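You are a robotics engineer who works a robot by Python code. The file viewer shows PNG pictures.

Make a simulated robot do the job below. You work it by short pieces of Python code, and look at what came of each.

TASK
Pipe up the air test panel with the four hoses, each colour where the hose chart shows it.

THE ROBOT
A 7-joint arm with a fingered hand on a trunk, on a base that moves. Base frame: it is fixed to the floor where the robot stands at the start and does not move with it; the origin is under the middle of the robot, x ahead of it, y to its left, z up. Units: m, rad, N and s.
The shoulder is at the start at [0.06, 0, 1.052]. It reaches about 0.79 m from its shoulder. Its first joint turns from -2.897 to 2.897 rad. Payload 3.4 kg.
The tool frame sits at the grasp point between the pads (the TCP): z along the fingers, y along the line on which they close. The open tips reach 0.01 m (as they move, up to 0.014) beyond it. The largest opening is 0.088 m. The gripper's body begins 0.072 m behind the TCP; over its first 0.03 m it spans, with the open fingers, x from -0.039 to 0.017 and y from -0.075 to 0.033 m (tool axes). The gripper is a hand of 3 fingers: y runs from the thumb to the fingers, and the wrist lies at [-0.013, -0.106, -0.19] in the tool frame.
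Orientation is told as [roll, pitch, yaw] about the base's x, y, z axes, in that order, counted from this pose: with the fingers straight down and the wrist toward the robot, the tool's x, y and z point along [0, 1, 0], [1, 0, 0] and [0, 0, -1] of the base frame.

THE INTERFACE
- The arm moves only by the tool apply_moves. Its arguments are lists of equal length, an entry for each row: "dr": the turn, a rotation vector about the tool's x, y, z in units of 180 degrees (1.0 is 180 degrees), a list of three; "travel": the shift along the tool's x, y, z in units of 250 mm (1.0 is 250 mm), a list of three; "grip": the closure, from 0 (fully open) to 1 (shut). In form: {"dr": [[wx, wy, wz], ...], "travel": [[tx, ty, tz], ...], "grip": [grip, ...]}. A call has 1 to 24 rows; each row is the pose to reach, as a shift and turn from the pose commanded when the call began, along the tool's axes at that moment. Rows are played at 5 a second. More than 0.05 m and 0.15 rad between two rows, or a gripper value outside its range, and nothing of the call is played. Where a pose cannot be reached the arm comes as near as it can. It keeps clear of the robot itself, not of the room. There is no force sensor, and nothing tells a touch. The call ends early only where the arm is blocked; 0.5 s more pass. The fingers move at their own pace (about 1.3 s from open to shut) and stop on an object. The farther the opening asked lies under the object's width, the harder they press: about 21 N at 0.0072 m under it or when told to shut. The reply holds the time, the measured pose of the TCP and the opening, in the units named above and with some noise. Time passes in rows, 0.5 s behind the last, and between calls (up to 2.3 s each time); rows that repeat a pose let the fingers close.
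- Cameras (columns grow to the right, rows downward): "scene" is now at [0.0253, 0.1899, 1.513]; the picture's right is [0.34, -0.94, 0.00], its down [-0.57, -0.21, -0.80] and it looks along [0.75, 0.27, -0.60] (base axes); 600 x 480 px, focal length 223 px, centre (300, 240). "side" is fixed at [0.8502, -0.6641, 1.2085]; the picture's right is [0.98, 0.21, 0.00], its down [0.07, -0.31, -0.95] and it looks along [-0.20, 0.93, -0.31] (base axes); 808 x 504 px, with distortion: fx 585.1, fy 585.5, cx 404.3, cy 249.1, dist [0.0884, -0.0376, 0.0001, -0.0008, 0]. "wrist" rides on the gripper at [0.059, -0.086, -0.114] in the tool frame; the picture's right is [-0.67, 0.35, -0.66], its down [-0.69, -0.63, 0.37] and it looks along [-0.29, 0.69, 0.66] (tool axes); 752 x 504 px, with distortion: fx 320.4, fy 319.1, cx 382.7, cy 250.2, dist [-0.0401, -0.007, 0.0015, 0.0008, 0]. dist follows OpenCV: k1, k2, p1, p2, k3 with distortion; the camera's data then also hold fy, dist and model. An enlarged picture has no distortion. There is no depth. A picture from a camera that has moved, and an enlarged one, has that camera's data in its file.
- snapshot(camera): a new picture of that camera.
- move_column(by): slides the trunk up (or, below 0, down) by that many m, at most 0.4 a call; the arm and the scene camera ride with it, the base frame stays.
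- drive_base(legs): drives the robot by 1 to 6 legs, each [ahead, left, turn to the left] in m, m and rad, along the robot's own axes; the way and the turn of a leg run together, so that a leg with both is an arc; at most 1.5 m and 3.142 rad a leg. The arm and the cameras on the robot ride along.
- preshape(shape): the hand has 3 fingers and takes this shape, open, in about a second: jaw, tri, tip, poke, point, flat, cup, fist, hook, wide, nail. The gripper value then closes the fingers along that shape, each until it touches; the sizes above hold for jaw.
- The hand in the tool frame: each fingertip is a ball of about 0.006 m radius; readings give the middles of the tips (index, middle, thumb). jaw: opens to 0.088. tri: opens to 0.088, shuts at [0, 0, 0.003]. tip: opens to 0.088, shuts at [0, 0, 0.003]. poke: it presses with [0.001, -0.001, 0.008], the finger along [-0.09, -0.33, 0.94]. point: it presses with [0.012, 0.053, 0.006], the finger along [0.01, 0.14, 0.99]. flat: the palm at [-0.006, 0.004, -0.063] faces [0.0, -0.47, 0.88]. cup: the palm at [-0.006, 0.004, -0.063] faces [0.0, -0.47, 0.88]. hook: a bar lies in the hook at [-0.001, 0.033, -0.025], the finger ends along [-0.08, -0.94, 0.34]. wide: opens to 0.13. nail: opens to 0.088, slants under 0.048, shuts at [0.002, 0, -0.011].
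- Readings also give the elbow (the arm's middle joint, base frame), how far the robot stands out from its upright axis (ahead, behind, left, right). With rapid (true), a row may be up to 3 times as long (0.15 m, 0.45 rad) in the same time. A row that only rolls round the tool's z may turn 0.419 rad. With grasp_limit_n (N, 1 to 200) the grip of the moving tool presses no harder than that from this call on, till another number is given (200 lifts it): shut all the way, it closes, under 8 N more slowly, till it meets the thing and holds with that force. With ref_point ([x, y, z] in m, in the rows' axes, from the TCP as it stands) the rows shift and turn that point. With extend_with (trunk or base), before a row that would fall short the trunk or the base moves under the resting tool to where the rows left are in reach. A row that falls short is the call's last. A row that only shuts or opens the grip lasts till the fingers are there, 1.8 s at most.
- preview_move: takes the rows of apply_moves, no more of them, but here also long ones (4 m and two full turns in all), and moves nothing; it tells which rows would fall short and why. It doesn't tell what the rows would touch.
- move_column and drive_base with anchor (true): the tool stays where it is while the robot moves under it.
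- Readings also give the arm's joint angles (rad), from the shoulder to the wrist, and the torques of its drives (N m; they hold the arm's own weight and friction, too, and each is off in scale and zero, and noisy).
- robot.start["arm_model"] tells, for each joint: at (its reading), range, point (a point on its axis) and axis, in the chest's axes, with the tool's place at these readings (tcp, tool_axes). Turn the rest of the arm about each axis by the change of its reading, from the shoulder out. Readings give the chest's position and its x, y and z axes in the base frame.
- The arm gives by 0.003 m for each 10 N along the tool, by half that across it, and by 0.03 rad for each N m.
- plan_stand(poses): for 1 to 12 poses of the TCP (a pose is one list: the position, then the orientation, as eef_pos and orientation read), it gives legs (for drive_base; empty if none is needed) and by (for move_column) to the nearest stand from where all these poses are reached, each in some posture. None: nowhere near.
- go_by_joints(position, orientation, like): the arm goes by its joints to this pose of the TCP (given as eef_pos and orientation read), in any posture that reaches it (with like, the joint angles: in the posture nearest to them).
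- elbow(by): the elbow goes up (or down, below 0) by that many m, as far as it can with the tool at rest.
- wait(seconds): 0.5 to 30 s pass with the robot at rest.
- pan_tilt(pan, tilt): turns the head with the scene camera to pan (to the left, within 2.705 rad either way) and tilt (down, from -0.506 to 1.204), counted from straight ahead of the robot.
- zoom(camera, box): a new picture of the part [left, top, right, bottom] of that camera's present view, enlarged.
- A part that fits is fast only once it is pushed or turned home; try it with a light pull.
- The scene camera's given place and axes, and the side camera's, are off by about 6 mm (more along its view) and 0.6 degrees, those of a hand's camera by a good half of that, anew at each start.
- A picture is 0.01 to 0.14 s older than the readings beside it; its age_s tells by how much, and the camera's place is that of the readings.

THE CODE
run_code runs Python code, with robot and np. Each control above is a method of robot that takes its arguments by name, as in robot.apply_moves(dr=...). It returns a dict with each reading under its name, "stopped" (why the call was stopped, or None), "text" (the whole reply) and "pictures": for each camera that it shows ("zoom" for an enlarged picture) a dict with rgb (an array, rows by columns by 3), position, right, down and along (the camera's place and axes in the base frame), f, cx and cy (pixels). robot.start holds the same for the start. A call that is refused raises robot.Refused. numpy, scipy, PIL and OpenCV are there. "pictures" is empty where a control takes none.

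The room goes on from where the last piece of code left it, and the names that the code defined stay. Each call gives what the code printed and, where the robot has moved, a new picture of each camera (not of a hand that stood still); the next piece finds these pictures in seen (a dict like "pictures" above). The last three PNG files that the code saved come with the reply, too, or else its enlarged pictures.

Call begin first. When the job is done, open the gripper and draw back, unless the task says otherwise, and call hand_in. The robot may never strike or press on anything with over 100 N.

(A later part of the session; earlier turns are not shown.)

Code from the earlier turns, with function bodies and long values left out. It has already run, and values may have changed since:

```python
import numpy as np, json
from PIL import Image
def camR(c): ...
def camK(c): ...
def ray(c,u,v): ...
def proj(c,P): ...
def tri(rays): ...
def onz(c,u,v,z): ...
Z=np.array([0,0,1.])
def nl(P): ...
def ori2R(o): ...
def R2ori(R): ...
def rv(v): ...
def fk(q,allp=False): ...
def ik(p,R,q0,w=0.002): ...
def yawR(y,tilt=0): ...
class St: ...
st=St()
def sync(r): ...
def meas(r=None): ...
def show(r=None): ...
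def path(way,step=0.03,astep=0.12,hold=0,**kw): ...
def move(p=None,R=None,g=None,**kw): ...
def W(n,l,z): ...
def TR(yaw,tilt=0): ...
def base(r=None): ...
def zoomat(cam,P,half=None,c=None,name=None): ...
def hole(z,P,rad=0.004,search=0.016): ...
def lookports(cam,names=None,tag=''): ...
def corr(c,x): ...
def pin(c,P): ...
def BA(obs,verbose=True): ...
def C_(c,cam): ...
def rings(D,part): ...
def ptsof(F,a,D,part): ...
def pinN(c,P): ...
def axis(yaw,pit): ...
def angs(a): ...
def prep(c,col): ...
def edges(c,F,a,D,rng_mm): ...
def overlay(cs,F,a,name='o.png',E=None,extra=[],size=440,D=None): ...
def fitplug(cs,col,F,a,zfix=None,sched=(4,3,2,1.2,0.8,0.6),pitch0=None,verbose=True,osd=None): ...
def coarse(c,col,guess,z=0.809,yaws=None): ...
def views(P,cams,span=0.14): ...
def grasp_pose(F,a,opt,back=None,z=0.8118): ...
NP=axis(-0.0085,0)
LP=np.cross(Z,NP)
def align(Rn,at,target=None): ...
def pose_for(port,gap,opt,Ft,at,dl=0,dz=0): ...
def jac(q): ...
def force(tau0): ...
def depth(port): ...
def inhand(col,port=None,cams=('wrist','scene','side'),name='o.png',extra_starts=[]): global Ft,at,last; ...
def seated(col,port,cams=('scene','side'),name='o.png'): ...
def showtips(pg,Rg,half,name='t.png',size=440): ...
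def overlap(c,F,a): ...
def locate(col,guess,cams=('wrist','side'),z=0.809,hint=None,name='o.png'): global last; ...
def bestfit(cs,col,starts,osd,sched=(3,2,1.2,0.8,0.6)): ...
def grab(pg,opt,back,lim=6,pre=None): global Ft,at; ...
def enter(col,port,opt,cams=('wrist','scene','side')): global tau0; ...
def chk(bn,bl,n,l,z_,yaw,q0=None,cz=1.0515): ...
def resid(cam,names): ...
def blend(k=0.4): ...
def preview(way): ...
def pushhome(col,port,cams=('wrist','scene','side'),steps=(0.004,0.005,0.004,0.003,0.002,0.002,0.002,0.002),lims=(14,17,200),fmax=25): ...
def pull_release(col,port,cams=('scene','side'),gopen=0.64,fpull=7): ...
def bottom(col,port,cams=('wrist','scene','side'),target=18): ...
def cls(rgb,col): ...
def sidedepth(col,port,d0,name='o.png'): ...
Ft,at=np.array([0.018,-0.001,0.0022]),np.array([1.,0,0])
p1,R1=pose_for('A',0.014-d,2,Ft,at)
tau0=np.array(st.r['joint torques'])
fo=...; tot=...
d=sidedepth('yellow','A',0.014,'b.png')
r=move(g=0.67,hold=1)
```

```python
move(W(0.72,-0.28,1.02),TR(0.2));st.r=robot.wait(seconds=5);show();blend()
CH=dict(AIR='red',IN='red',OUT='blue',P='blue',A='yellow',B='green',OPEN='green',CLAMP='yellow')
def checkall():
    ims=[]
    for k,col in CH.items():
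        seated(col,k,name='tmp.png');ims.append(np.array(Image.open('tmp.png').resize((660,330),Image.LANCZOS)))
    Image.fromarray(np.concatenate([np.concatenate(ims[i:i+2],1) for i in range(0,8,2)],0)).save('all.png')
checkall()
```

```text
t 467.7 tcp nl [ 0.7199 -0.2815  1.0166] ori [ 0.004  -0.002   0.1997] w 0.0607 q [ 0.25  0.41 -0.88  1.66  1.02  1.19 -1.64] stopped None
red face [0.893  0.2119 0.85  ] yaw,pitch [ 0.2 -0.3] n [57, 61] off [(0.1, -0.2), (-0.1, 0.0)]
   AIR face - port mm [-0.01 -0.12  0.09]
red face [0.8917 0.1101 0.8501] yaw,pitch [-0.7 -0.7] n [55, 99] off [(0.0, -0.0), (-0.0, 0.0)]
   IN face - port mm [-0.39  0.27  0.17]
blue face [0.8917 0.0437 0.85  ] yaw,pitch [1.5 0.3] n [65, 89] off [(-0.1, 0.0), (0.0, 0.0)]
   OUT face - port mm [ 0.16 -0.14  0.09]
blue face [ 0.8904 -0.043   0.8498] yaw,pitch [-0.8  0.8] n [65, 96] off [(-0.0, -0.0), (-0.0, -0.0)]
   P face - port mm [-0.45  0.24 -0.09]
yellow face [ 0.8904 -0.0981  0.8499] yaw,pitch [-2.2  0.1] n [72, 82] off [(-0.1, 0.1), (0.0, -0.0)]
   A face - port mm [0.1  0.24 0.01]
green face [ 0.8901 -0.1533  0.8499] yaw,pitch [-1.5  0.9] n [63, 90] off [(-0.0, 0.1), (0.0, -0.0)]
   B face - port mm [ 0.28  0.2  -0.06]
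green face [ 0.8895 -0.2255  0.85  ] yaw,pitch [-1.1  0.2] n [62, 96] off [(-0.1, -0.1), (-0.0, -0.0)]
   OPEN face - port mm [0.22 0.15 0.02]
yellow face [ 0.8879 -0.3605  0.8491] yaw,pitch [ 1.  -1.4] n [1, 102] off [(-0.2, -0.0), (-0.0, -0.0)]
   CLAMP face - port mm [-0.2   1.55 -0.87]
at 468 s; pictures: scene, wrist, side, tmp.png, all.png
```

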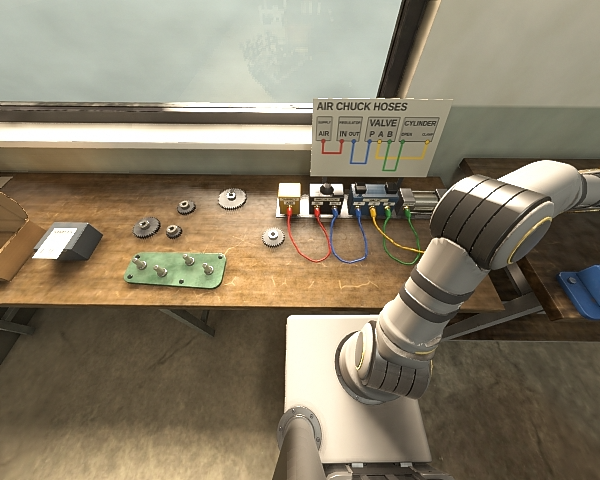

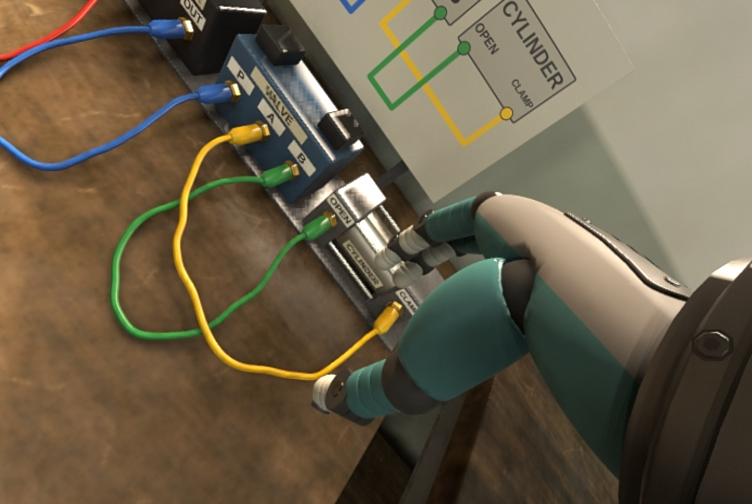

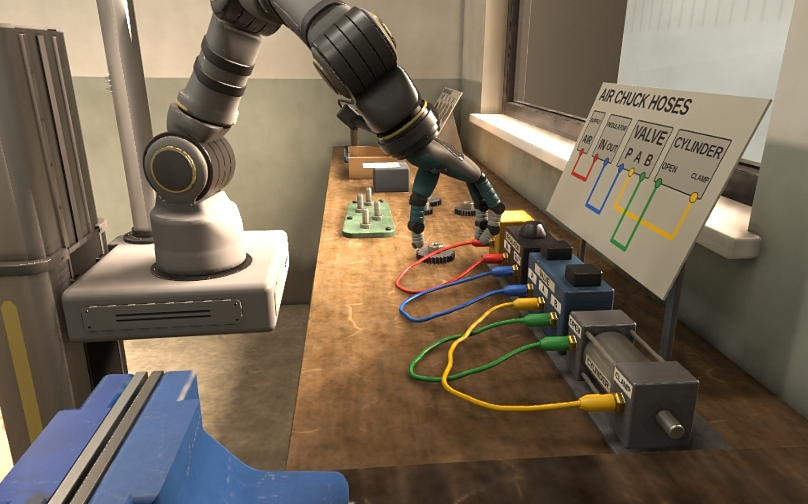

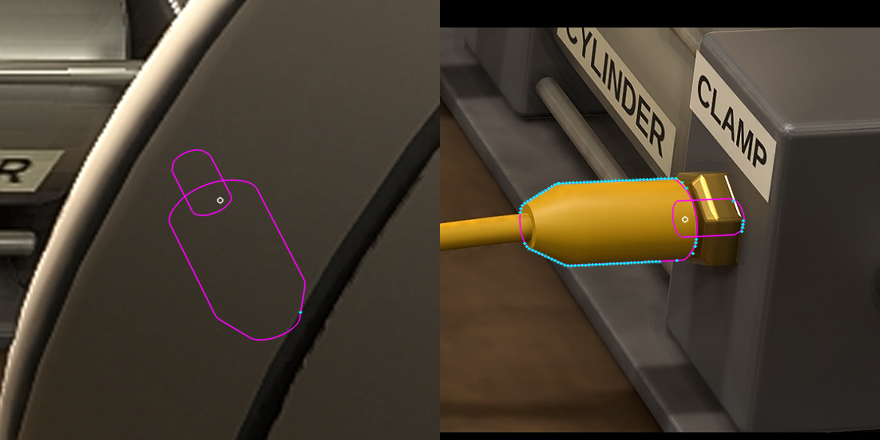

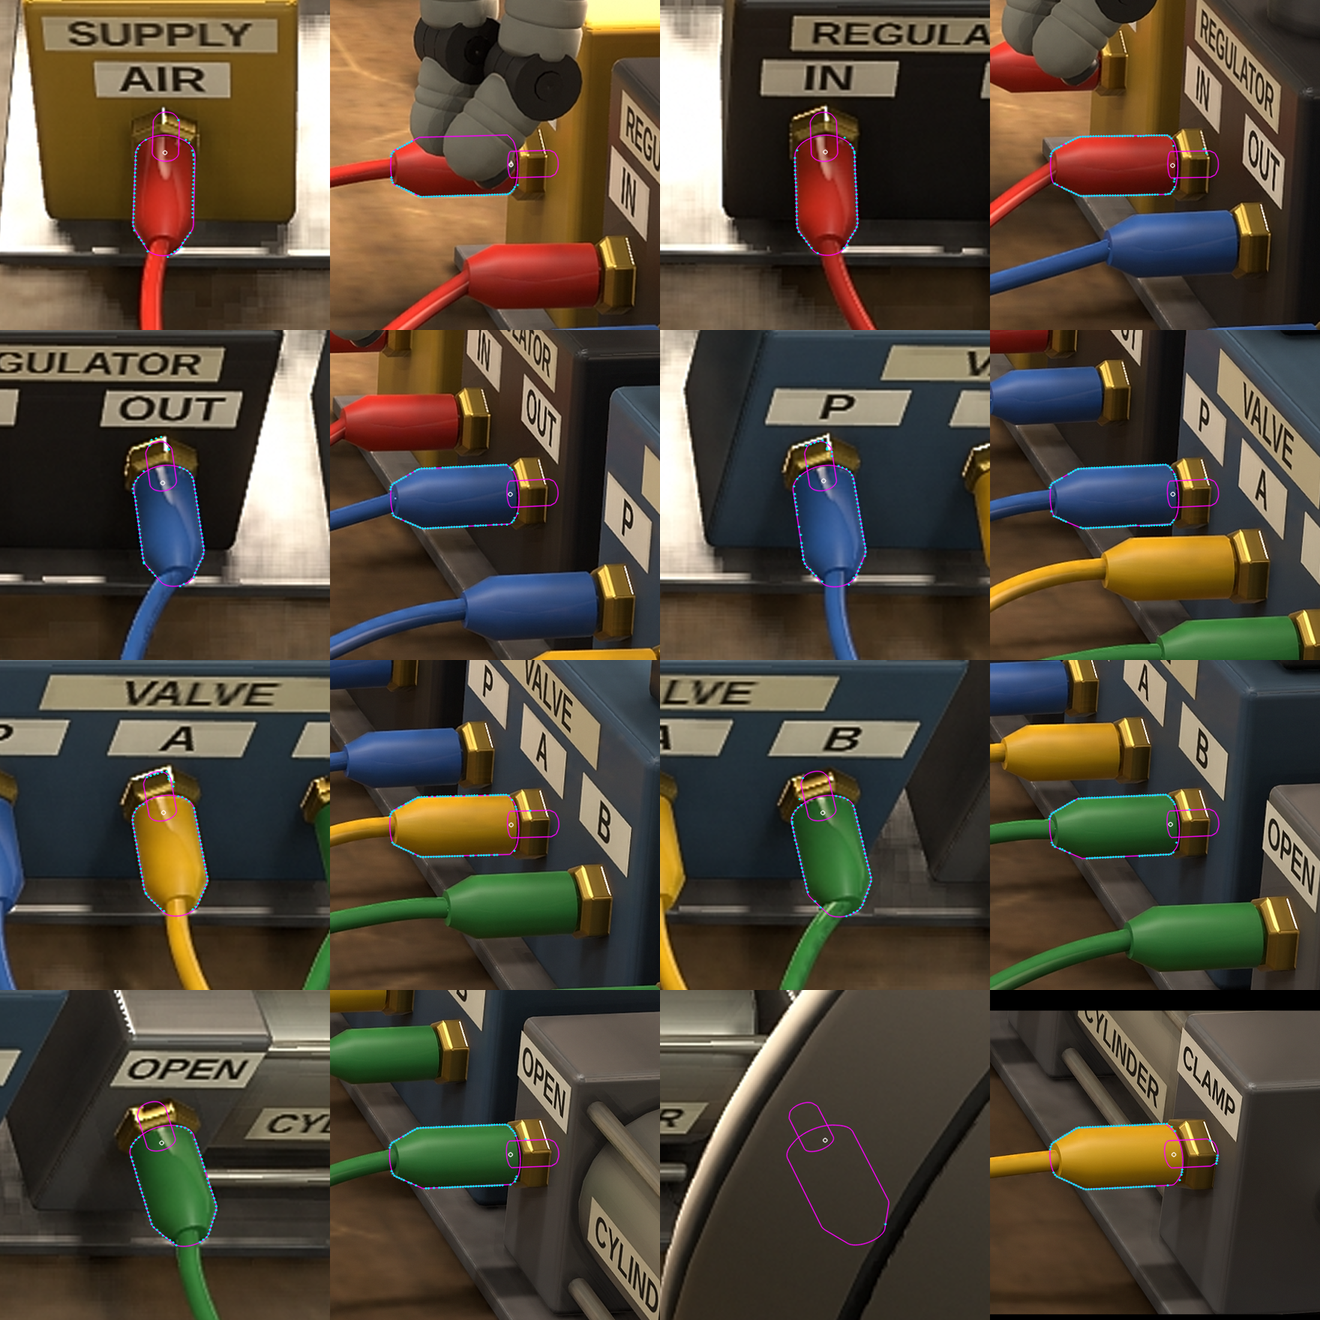

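```python
checkall()
r=robot.snapshot(camera='side')
from PIL import Image
Image.fromarray(r['pictures']['side']['rgb']).save('side_now.png')
r=robot.snapshot(camera='scene')
Image.fromarray(r['pictures']['scene']['rgb']).save('scene_now.png')
```

```text
red face [0.893  0.2119 0.8501] yaw,pitch [ 0.1 -0.2] n [60, 63] off [(0.1, -0.2), (-0.1, 0.0)]
   AIR face - port mm [-0.   -0.17  0.12]
red face [0.8917 0.1102 0.8501] yaw,pitch [-0.7 -0.7] n [56, 100] off [(0.1, -0.0), (-0.0, -0.0)]
   IN face - port mm [-0.37  0.3   0.15]
blue face [0.8918 0.0437 0.85  ] yaw,pitch [1.5 0.3] n [67, 91] off [(-0.1, 0.1), (0.0, -0.0)]
   OUT face - port mm [ 0.23 -0.13  0.08]
blue face [ 0.8904 -0.043   0.8498] yaw,pitch [-0.8  0.7] n [60, 96] off [(-0.0, -0.0), (-0.0, -0.0)]
   P face - port mm [-0.44  0.24 -0.11]
yellow face [ 0.8904 -0.0981  0.8499] yaw,pitch [-2.1  0.1] n [71, 84] off [(-0.0, 0.1), (0.0, -0.0)]
   A face - port mm [0.09 0.27 0.  ]
green face [ 0.8902 -0.1533  0.8499] yaw,pitch [-1.5  0.8] n [66, 96] off [(-0.0, 0.1), (0.0, -0.0)]
   B face - port mm [ 0.28  0.17 -0.06]
green face [ 0.8895 -0.2255  0.8499] yaw,pitch [-1.   0.2] n [64, 94] off [(-0.0, -0.1), (-0.0, -0.0)]
   OPEN face - port mm [ 0.24  0.21 -0.01]
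yellow face [ 0.8861 -0.3639  0.8513] yaw,pitch [ 2.3 -2.4] n [2, 93] off [(0.0, -0.1), (-0.0, 0.0)]
   CLAMP face - port mm [-2.   -1.77  1.38]
at 468 s; pictures: all.png, side_now.png, scene_now.png
```

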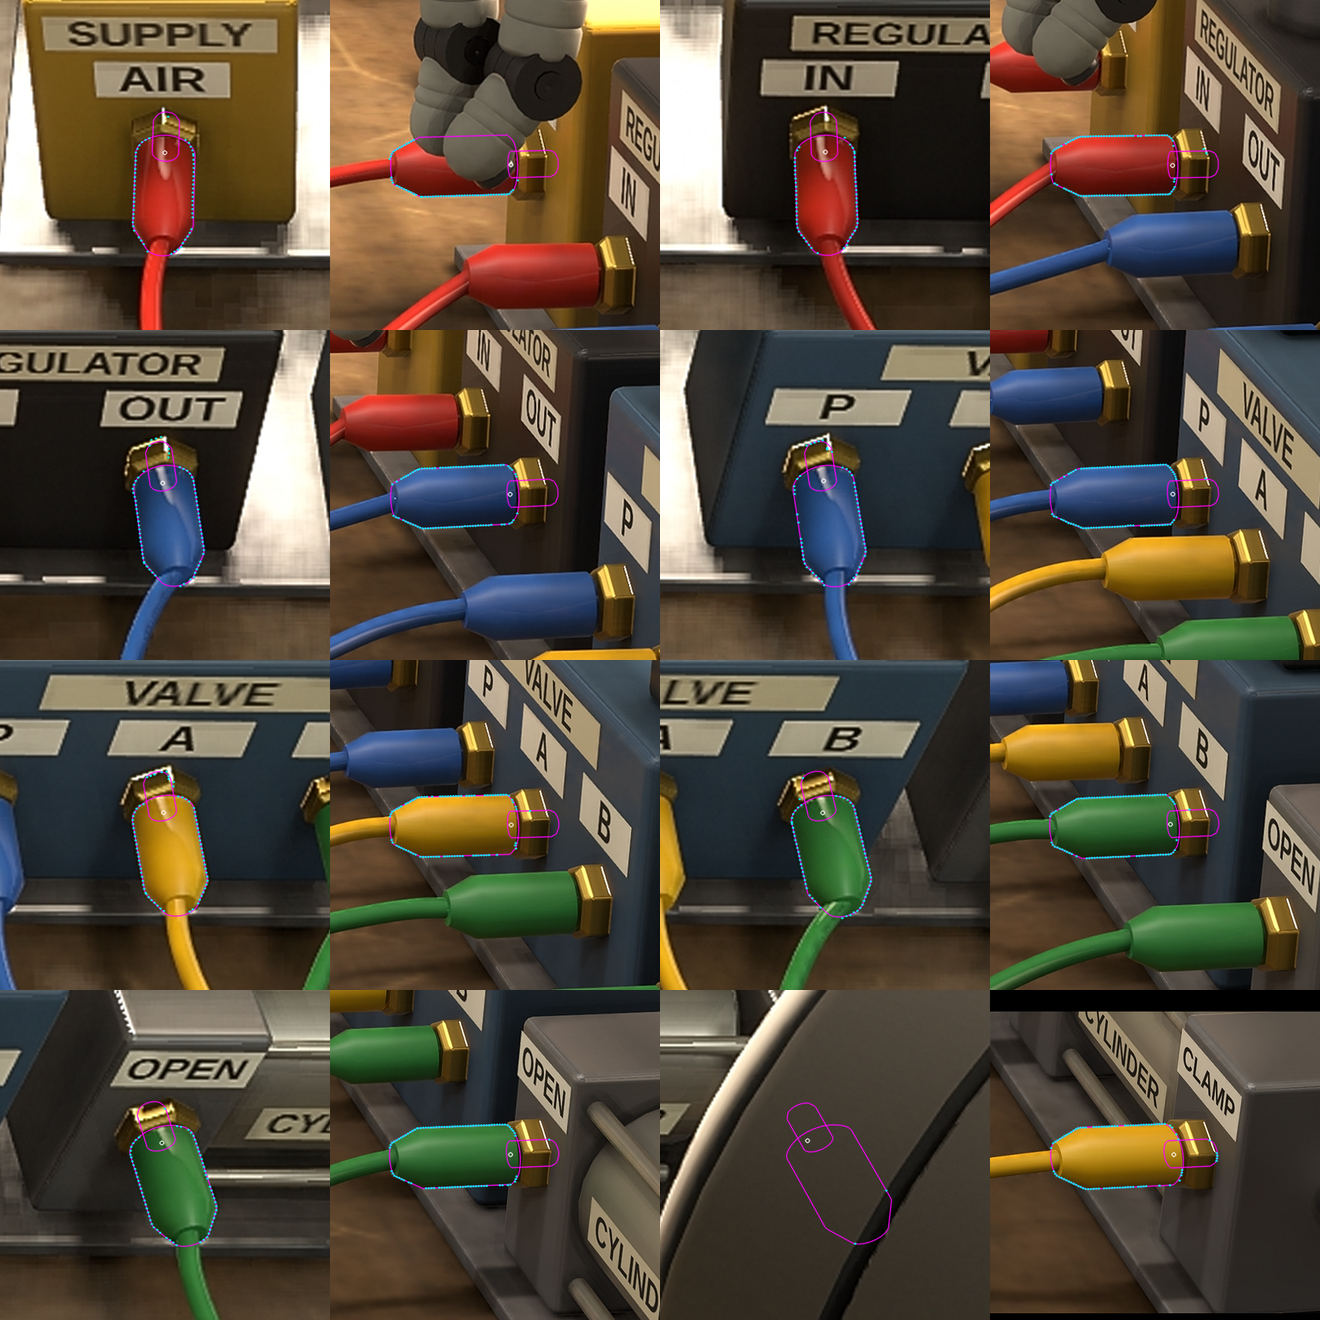

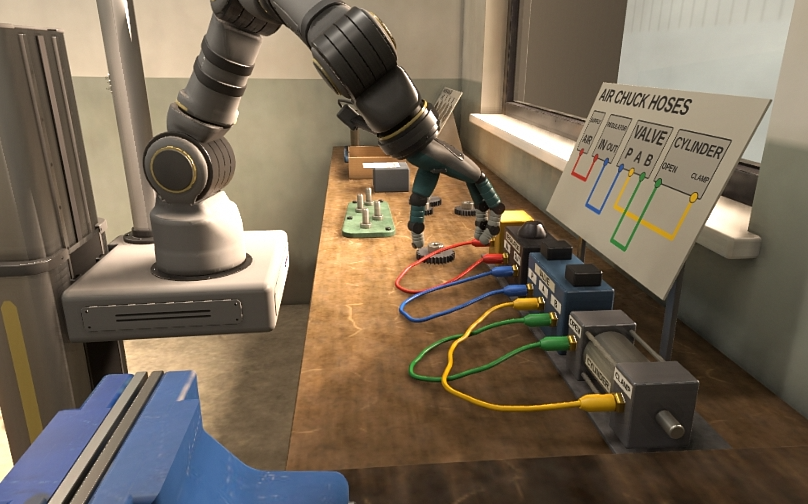

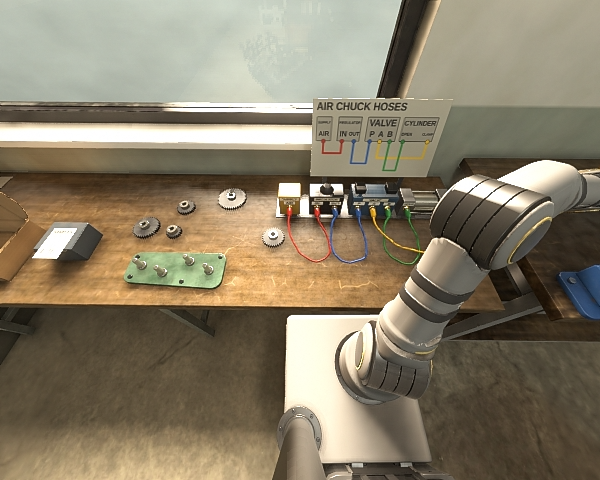

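```python
Ft=np.array([-0.018,0,0.0025]);at=np.array([-1.,0,0])
pP,RP=pose_for('P',0,1,Ft,at);pI,RI=pose_for('IN',0,1,Ft,at)
print(nl(pP),nl(pI),nl(st.p))
print(st.r['joint angles'])
preview([(W(0.78,-0.1,1.0),TR(0.9)),(pP+Z*0.10-NP*0.02,RP),(pP+Z*0.03,RP),(pP,RP),(pP+NP*0.012,RP),(pP+Z*0.05,RP),(pI+Z*0.05,RI),(pI,RI),(pI+NP*0.012,RI)])
```

```text
[ 0.8728 -0.0431  0.8524] [0.8741 0.11   0.8524] [ 0.72   -0.2806  1.0186]
[0.248, 0.414, -0.876, 1.658, 1.025, 1.192, -1.637]
every row is in reach
fingertips at the last pose, as now bent (base frame): [[0.794, 0.411, 0.849], [0.807, 0.414, 0.85], [0.821, 0.341, 0.851]]
at 468 s; pictures: scene, wrist, side
```

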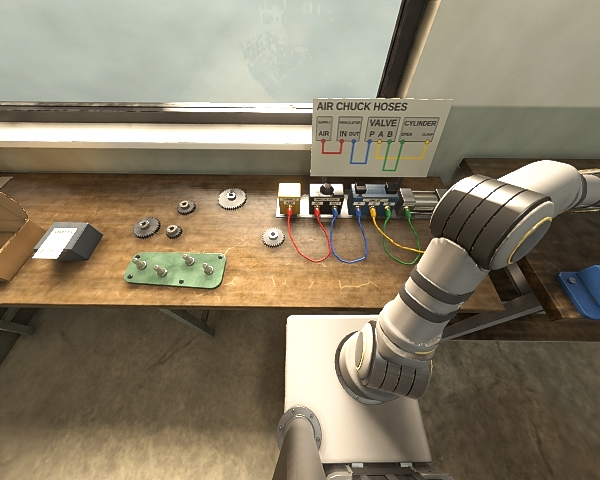

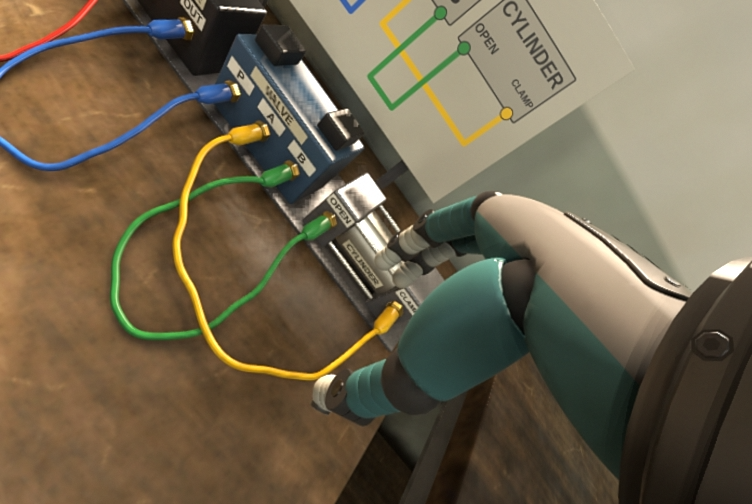

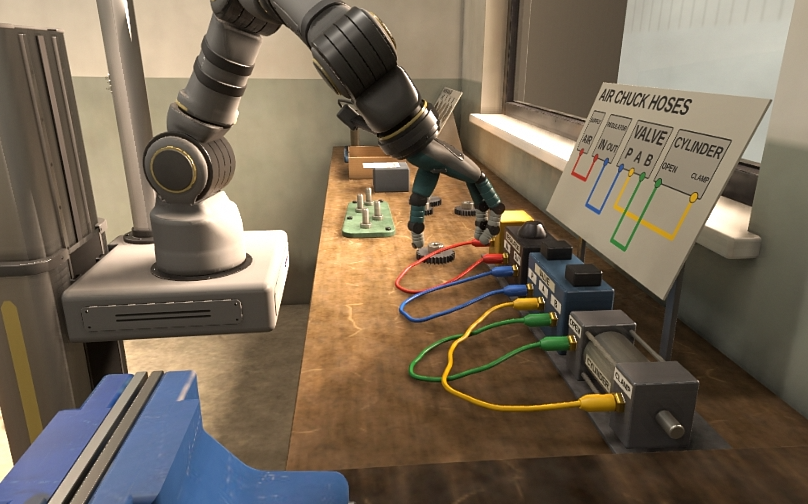

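```python
path([(W(0.76,-0.1,1.0),TR(1.2),0.66),(pP+Z*0.11-NP*0.04,RP,0.66),(pP+Z*0.05-NP*0.01,RP,0.66)])
move(pP+Z*0.025,RP,step=0.01,hold=2)
print(nl(meas()[0]),st.r['joint angles'],st.r['gripper_width'],st.r['fingertips'])
seated('blue','P',('wrist','scene','side'))
```

```text
[ 0.8732 -0.0431  0.8781] [0.117, 1.012, -0.4, 1.033, 0.935, 1.501, -2.185] 0.0303 [[0.0048, 0.0212, 0.0032], [-0.0092, 0.021, 0.0026], [-0.0014, -0.0211, 0.0015]]
blue face [ 0.8903 -0.0432  0.8498] yaw,pitch [-0.8  0.6] n [87, 59, 80] off [(-0.1, 0.5), (-0.2, -0.1), (-0.1, -0.0)]
   P face - port mm [-0.5   0.06 -0.12]
at 472 s; pictures: scene, wrist, side, o.png
```

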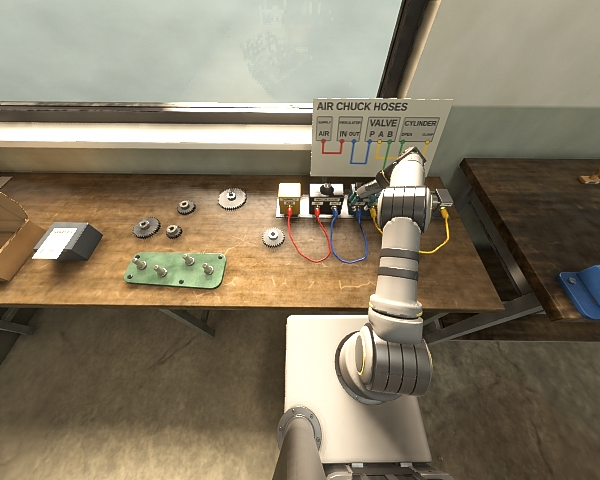

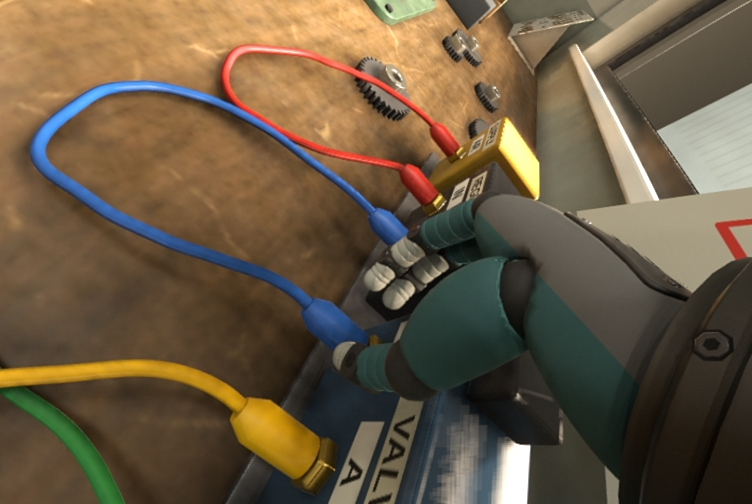

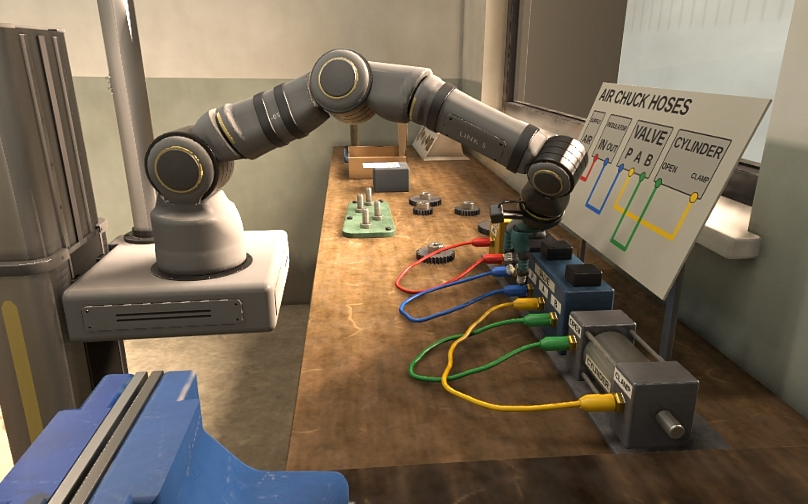

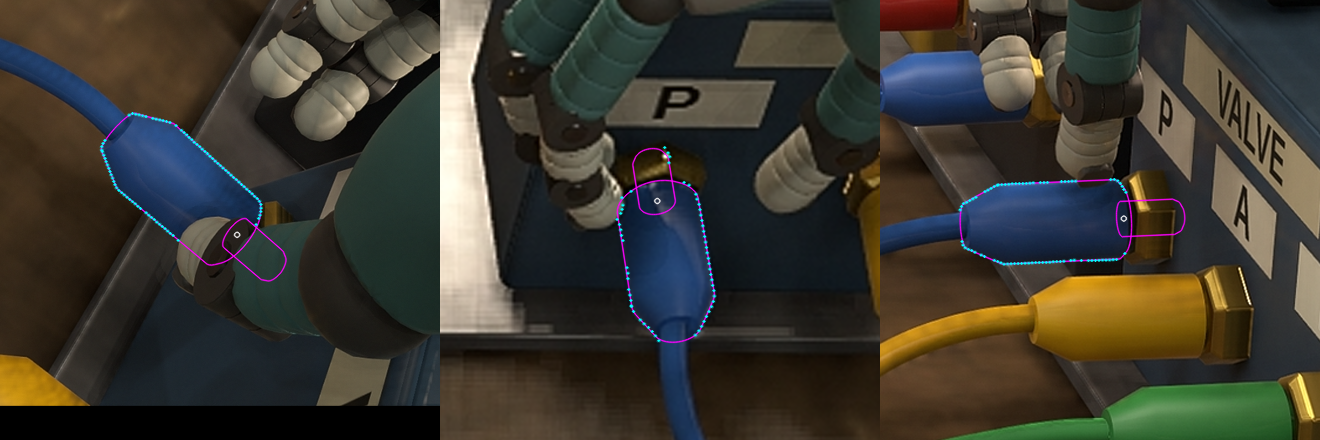

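```python
move(pP,RP,step=0.008,hold=2)
tau0=np.array(st.r['joint torques'])
move(g=1.0,grasp_limit_n=6,hold=2);print(st.r['gripper_width'],force(tau0))
move(g=1.0,grasp_limit_n=200,hold=1);print(st.r['gripper_width'],force(tau0))
inhand('blue','P',name='a.png')
```

```text
0.0109 [ 0.6 -0.8 -0.3]
0.0101 [ 2.  -0.6  2. ]
blue face [ 0.8903 -0.0431  0.8497] yaw,pitch [0.  0.9] n [68, 53, 50] off [(-0.0, -0.3), (-0.0, -0.0), (0.0, 0.0)]
  in tool [-0.0175  0.0001  0.0027] [-0.9998  0.0091 -0.015 ] tips [[0.0017, 0.0114, 0.0028], [-0.0092, 0.0109, 0.0034], [0.0, -0.0128, 0.0023]]
  tip - port (n,l,z) mm [13.51  0.27 -0.03]
at 476 s; pictures: scene, wrist, side, a.png
```

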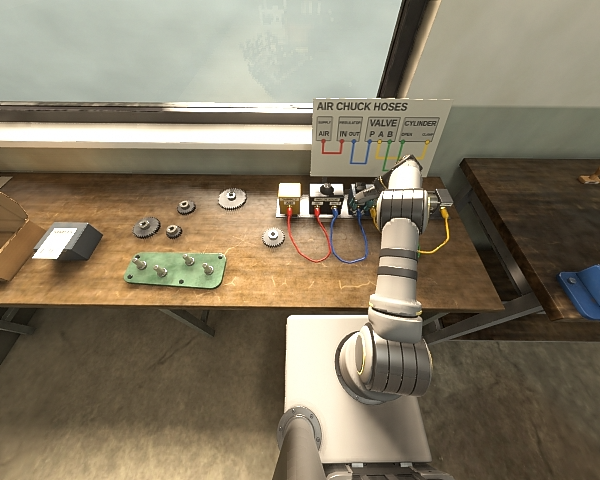

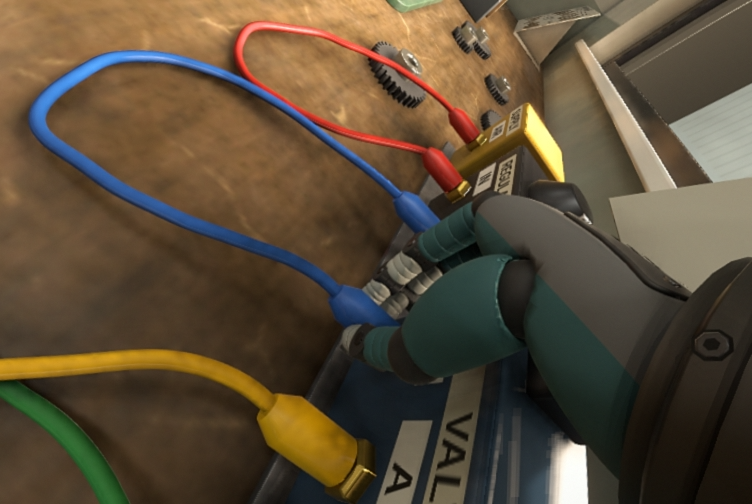

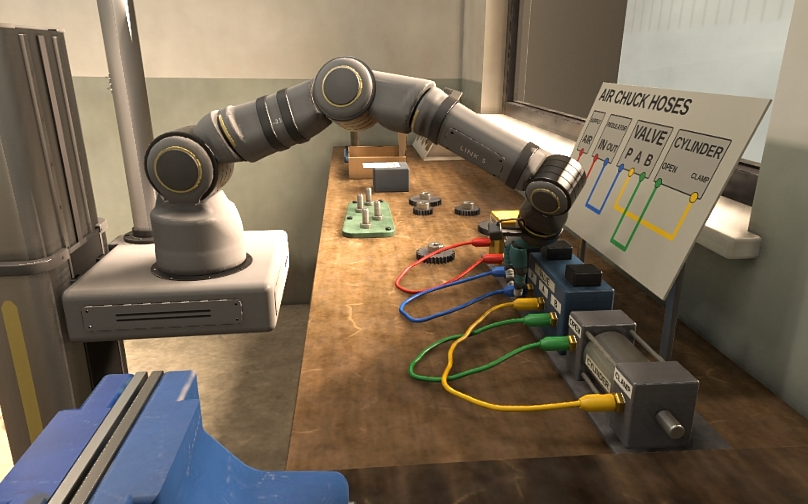

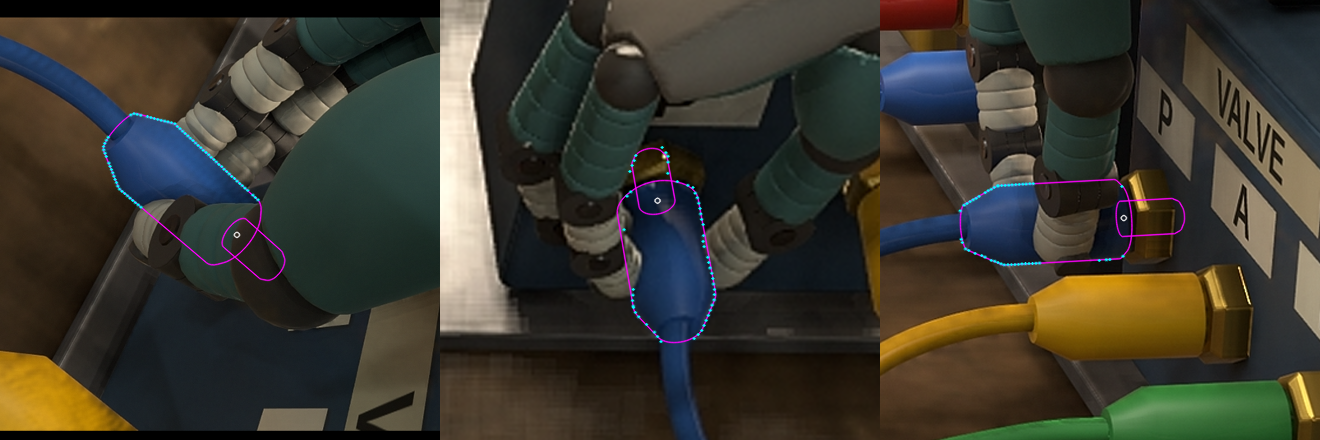

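```python
p_grip=st.p.copy()
for i in range(7):
    move(st.p+NP*(0.003 if i==0 else 0.0018),step=0.002,hold=1);fo=force(tau0);print('force',fo,st.r['gripper_width'])
    F,a=inhand('blue','P',name='c.png')
    if fo[0]>19 or Ft[0]>-0.0135: break
print((st.p-p_grip)@NP)
```

```text
force [ 9.7 -2.6 -0.8] 0.0095
blue face [ 0.8904 -0.0427  0.8495] yaw,pitch [-0.9  1. ] n [68, 49, 49] off [(-0.1, 0.1), (0.1, -0.2), (-0.0, 0.0)]
  in tool [-0.0146  0.0006  0.003 ] [-0.9998 -0.0071 -0.0167] tips [[0.0017, 0.0114, 0.0028], [-0.0102, 0.0109, 0.0028], [0.0, -0.0128, 0.0023]]
  tip - port (n,l,z) mm [13.59  0.47 -0.24]
force [12.9 -1.9  0.4] 0.0094
blue face [ 0.8906 -0.0428  0.8497] yaw,pitch [-2.   0.6] n [67, 42, 48] off [(0.3, 0.6), (-0.2, 0.0), (-0.1, 0.0)]
  in tool [-0.013   0.0004  0.0028] [-0.9996 -0.0265 -0.0113] tips [[0.0017, 0.0114, 0.0028], [-0.0102, 0.0109, 0.0028], [0.0003, -0.0117, 0.0018]]
  tip - port (n,l,z) mm [13.8   0.05 -0.11]
0.004799999999999925
at 477 s; pictures: scene, wrist, side, c.png
```

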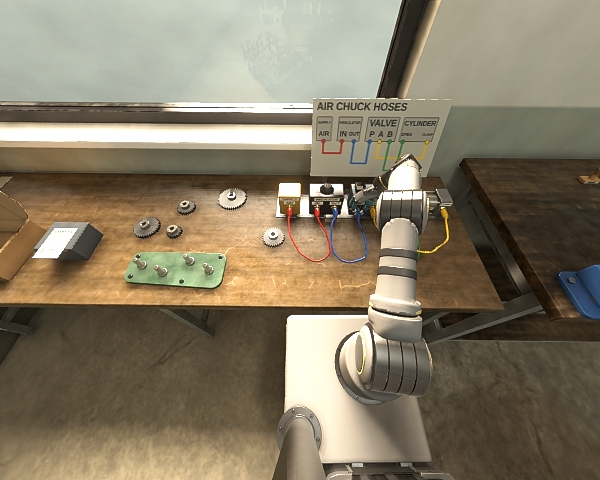

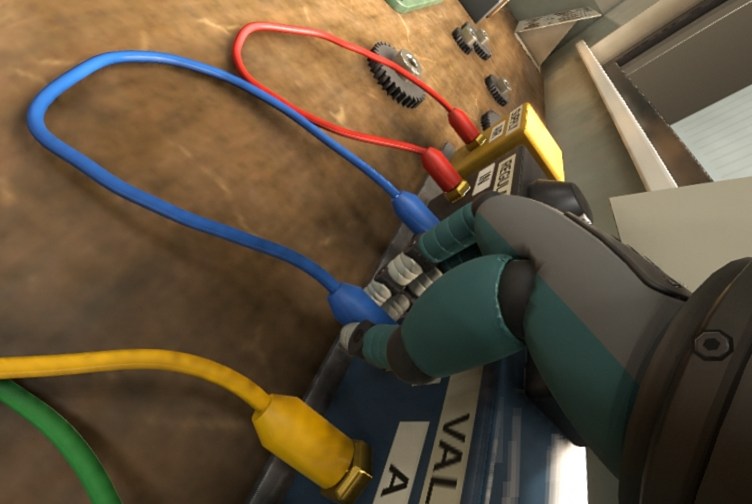

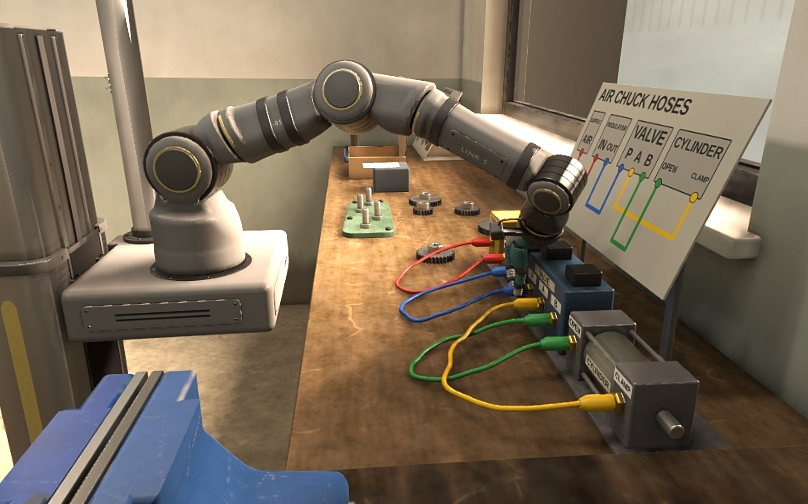

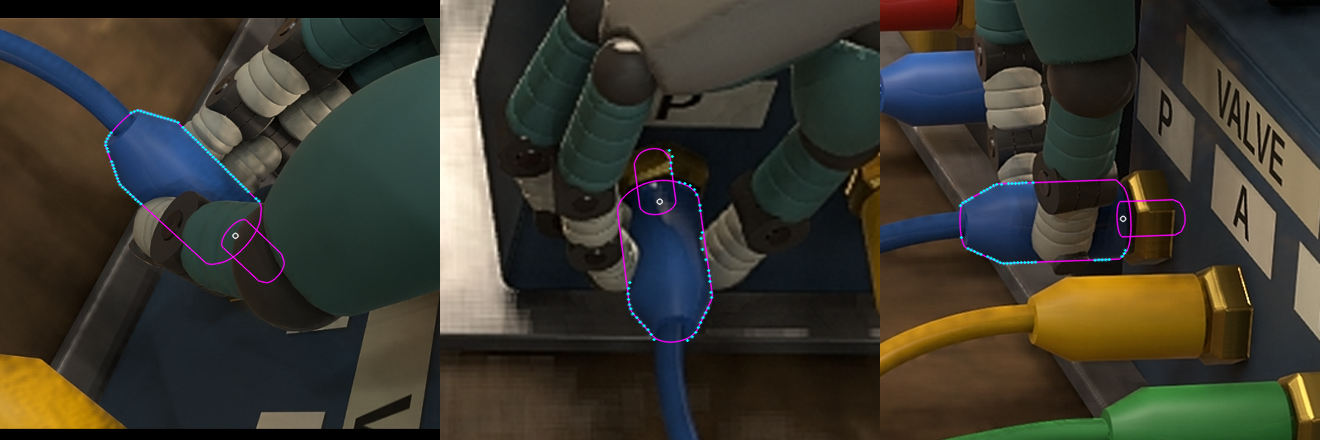

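```python
for i in range(3):
    move(st.p+NP*0.0018,step=0.002,hold=1);fo=force(tau0);print('force',fo,st.r['gripper_width'],nl(meas()[0]))
    F,a=inhand('blue','P',name='c.png')
    if fo[0]>19: break
print((st.p-p_grip)@NP)
```

```text
force [15.6 -2.4 -0.6] 0.0091 [ 0.8731 -0.042   0.8537]
blue face [ 0.8912 -0.0428  0.8496] yaw,pitch [-1.9  0.6] n [69, 43, 52] off [(0.4, 0.7), (-0.1, 0.1), (-0.1, -0.0)]
  in tool [-0.0118  0.0005  0.0028] [-0.9997 -0.024  -0.0101] tips [[0.0017, 0.0114, 0.0028], [-0.0093, 0.011, 0.0036], [0.0003, -0.0117, 0.0018]]
  tip - port (n,l,z) mm [14.39  0.12 -0.15]
force [18.8 -1.4 -0.6] 0.0092 [ 0.8746 -0.0421  0.8525]
blue face [ 0.8911 -0.043   0.8497] yaw,pitch [-1.9  0.3] n [68, 43, 53] off [(-0.8, 0.1), (-0.2, -0.1), (0.1, -0.1)]
  in tool [-0.0099  0.0003  0.0027] [-0.9997 -0.0243 -0.0046] tips [[0.0017, 0.0114, 0.0028], [-0.0093, 0.011, 0.0036], [0.0003, -0.0117, 0.0018]]
  tip - port (n,l,z) mm [14.26 -0.06 -0.16]
force [20.6 -0.9 -0.8] 0.0088 [ 0.8769 -0.0429  0.8539]
blue face [ 0.8913 -0.0427  0.8498] yaw,pitch [-1.9  0.2] n [68, 46, 49] off [(0.5, 0.3), (-0.1, 0.1), (-0.1, 0.0)]
  in tool [-0.0083  0.0006  0.0027] [-0.9997 -0.0255 -0.0042] tips [[0.0017, 0.0114, 0.0028], [-0.0093, 0.011, 0.0036], [0.0032, -0.0122, 0.0029]]
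  tip - port (n,l,z) mm [14.52  0.19 -0.11]
0.010199999999999805
at 480 s; pictures: scene, wrist, side, c.png
```

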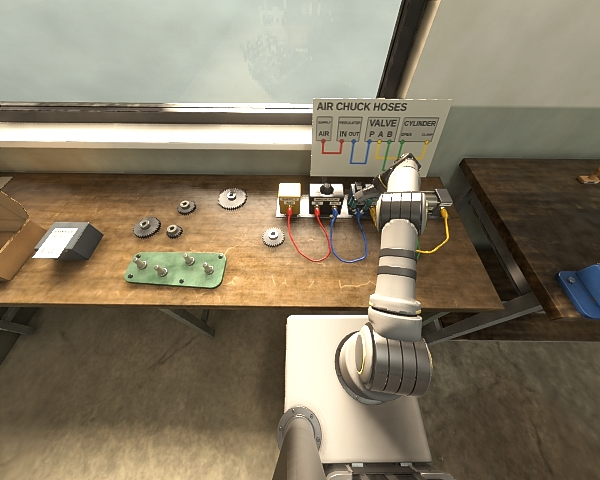

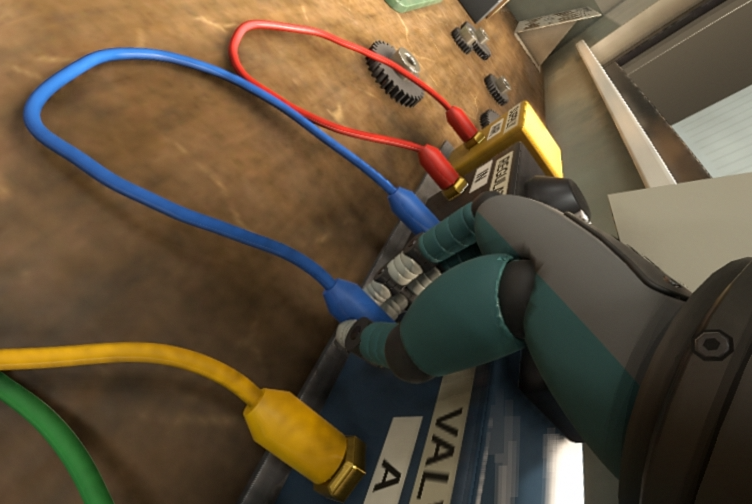

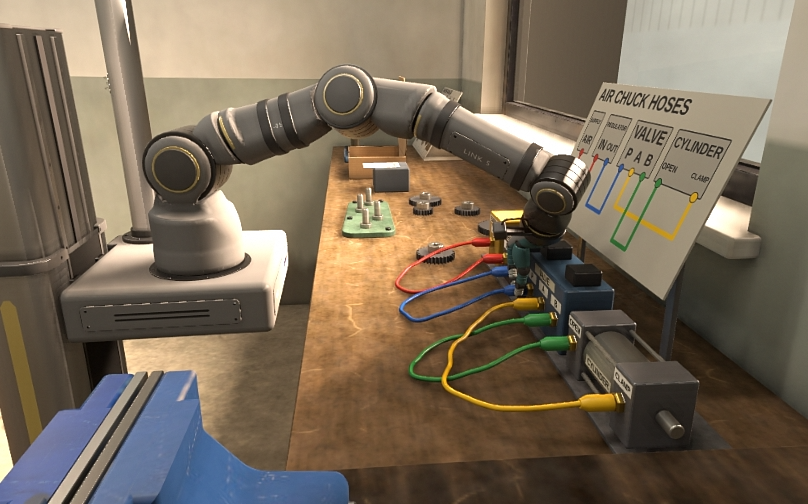

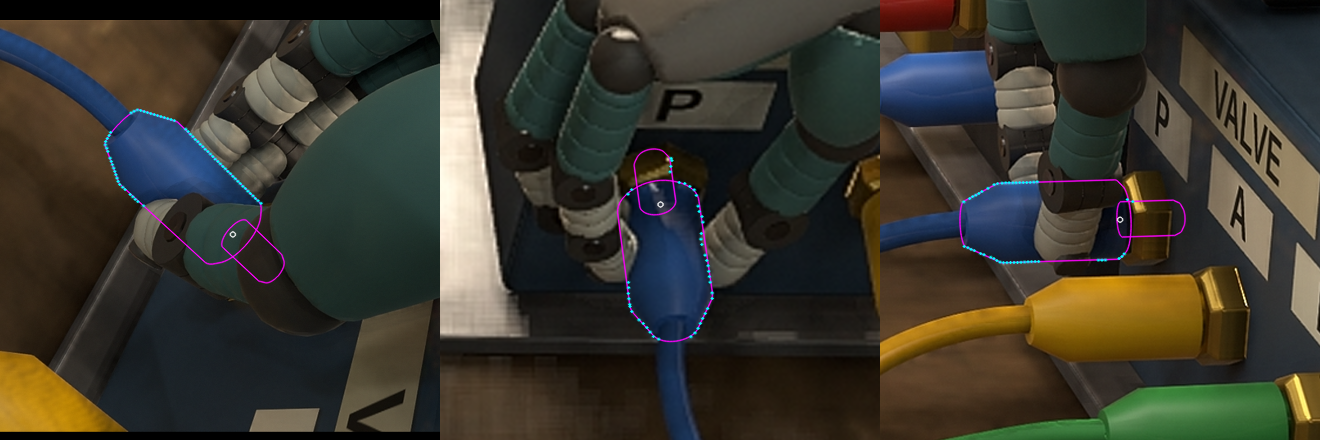

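```python
for s in (0.005,0.002,0.001,0.001):
    move(st.p-NP*s,step=0.002,hold=1);fo=force(tau0);print('unload',fo)
    if fo[0]<3: break
move(g=0.66,hold=1)
move(st.p+Z*0.03-NP*0.004,step=0.01)
move(st.p+Z*0.03-NP*0.02,step=0.02,hold=1)
seated('blue','P',('wrist','scene','side'))
```

```text
unload [ 8.4 -1.9  0.8]
unload [ 3.  -0.1  0.3]
unload [-1.5  0.8  0.4]
blue face [ 0.8911 -0.0434  0.85  ] yaw,pitch [-1.7  0.9] n [66, 59, 90] off [(0.1, 0.7), (-0.5, 0.1), (-0.1, -0.0)]
   P face - port mm [ 0.27 -0.14  0.02]
at 486 s; pictures: scene, wrist, side, o.png
```

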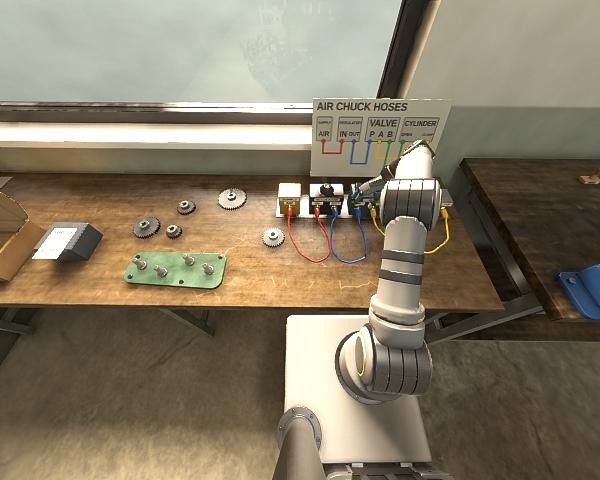

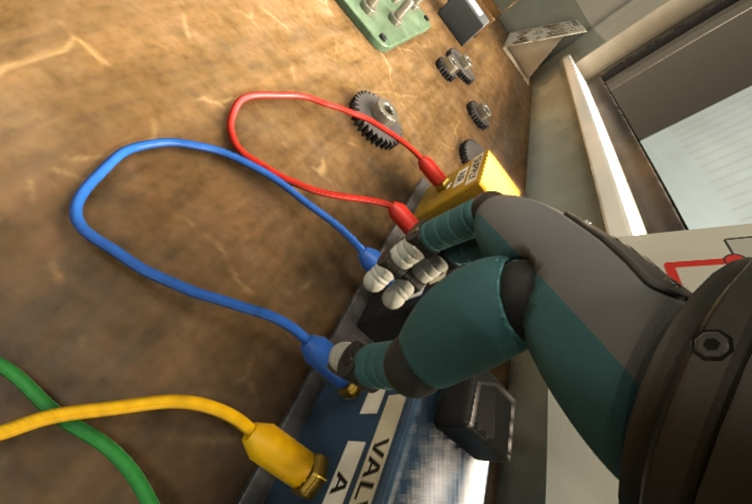

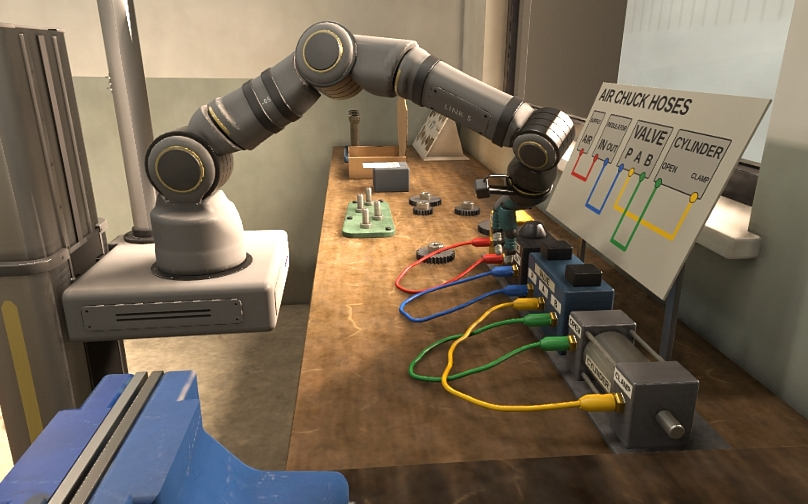

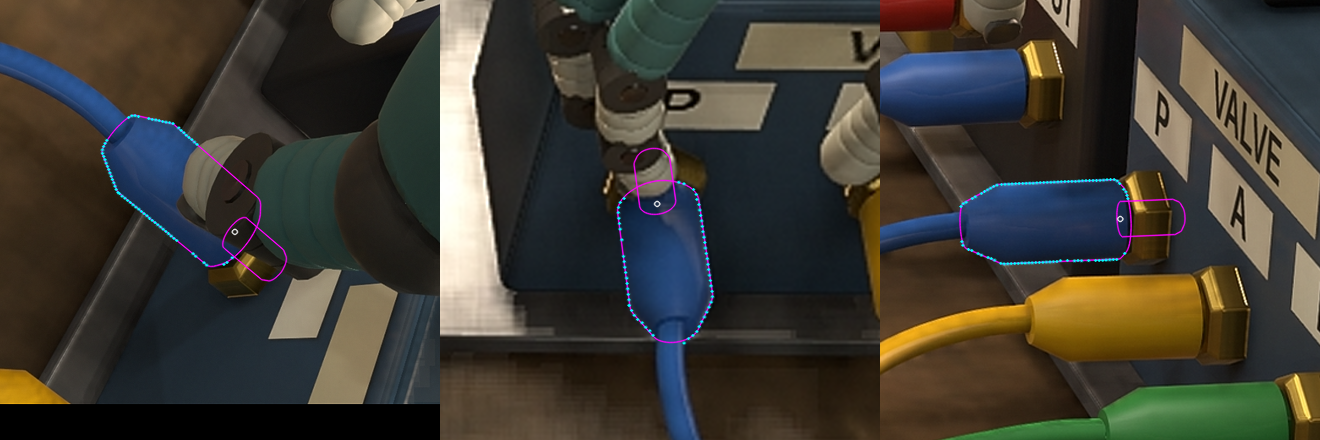

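```python
Ft=np.array([-0.018,0,0.0025]);at=np.array([-1.,0,0])
move(pI+Z*0.06-NP*0.025,RI,g=0.66)
move(pI+Z*0.04-NP*0.004,RI,step=0.015)
move(pI+Z*0.025,RI,step=0.01,hold=2)
print(nl(meas()[0]),st.r['joint angles'],st.r['gripper_width'],st.r['fingertips'])
seated('red','IN',('wrist','scene','side'))
```

```text
[0.8744 0.1113 0.879 ] [-0.176, 0.887, -0.335, 1.234, 0.965, 1.269, -2.014] 0.0277 [[0.0052, 0.0208, 0.0045], [-0.0092, 0.021, 0.0045], [0.0003, -0.0227, 0.003]]
red face [0.8916 0.1096 0.8502] yaw,pitch [-0.6 -0.8] n [74, 62, 94] off [(-0.4, 0.6), (-0.5, 0.1), (-0.0, -0.0)]
   IN face - port mm [-0.51 -0.23  0.3 ]
at 490 s; pictures: scene, wrist, side, o.png
```

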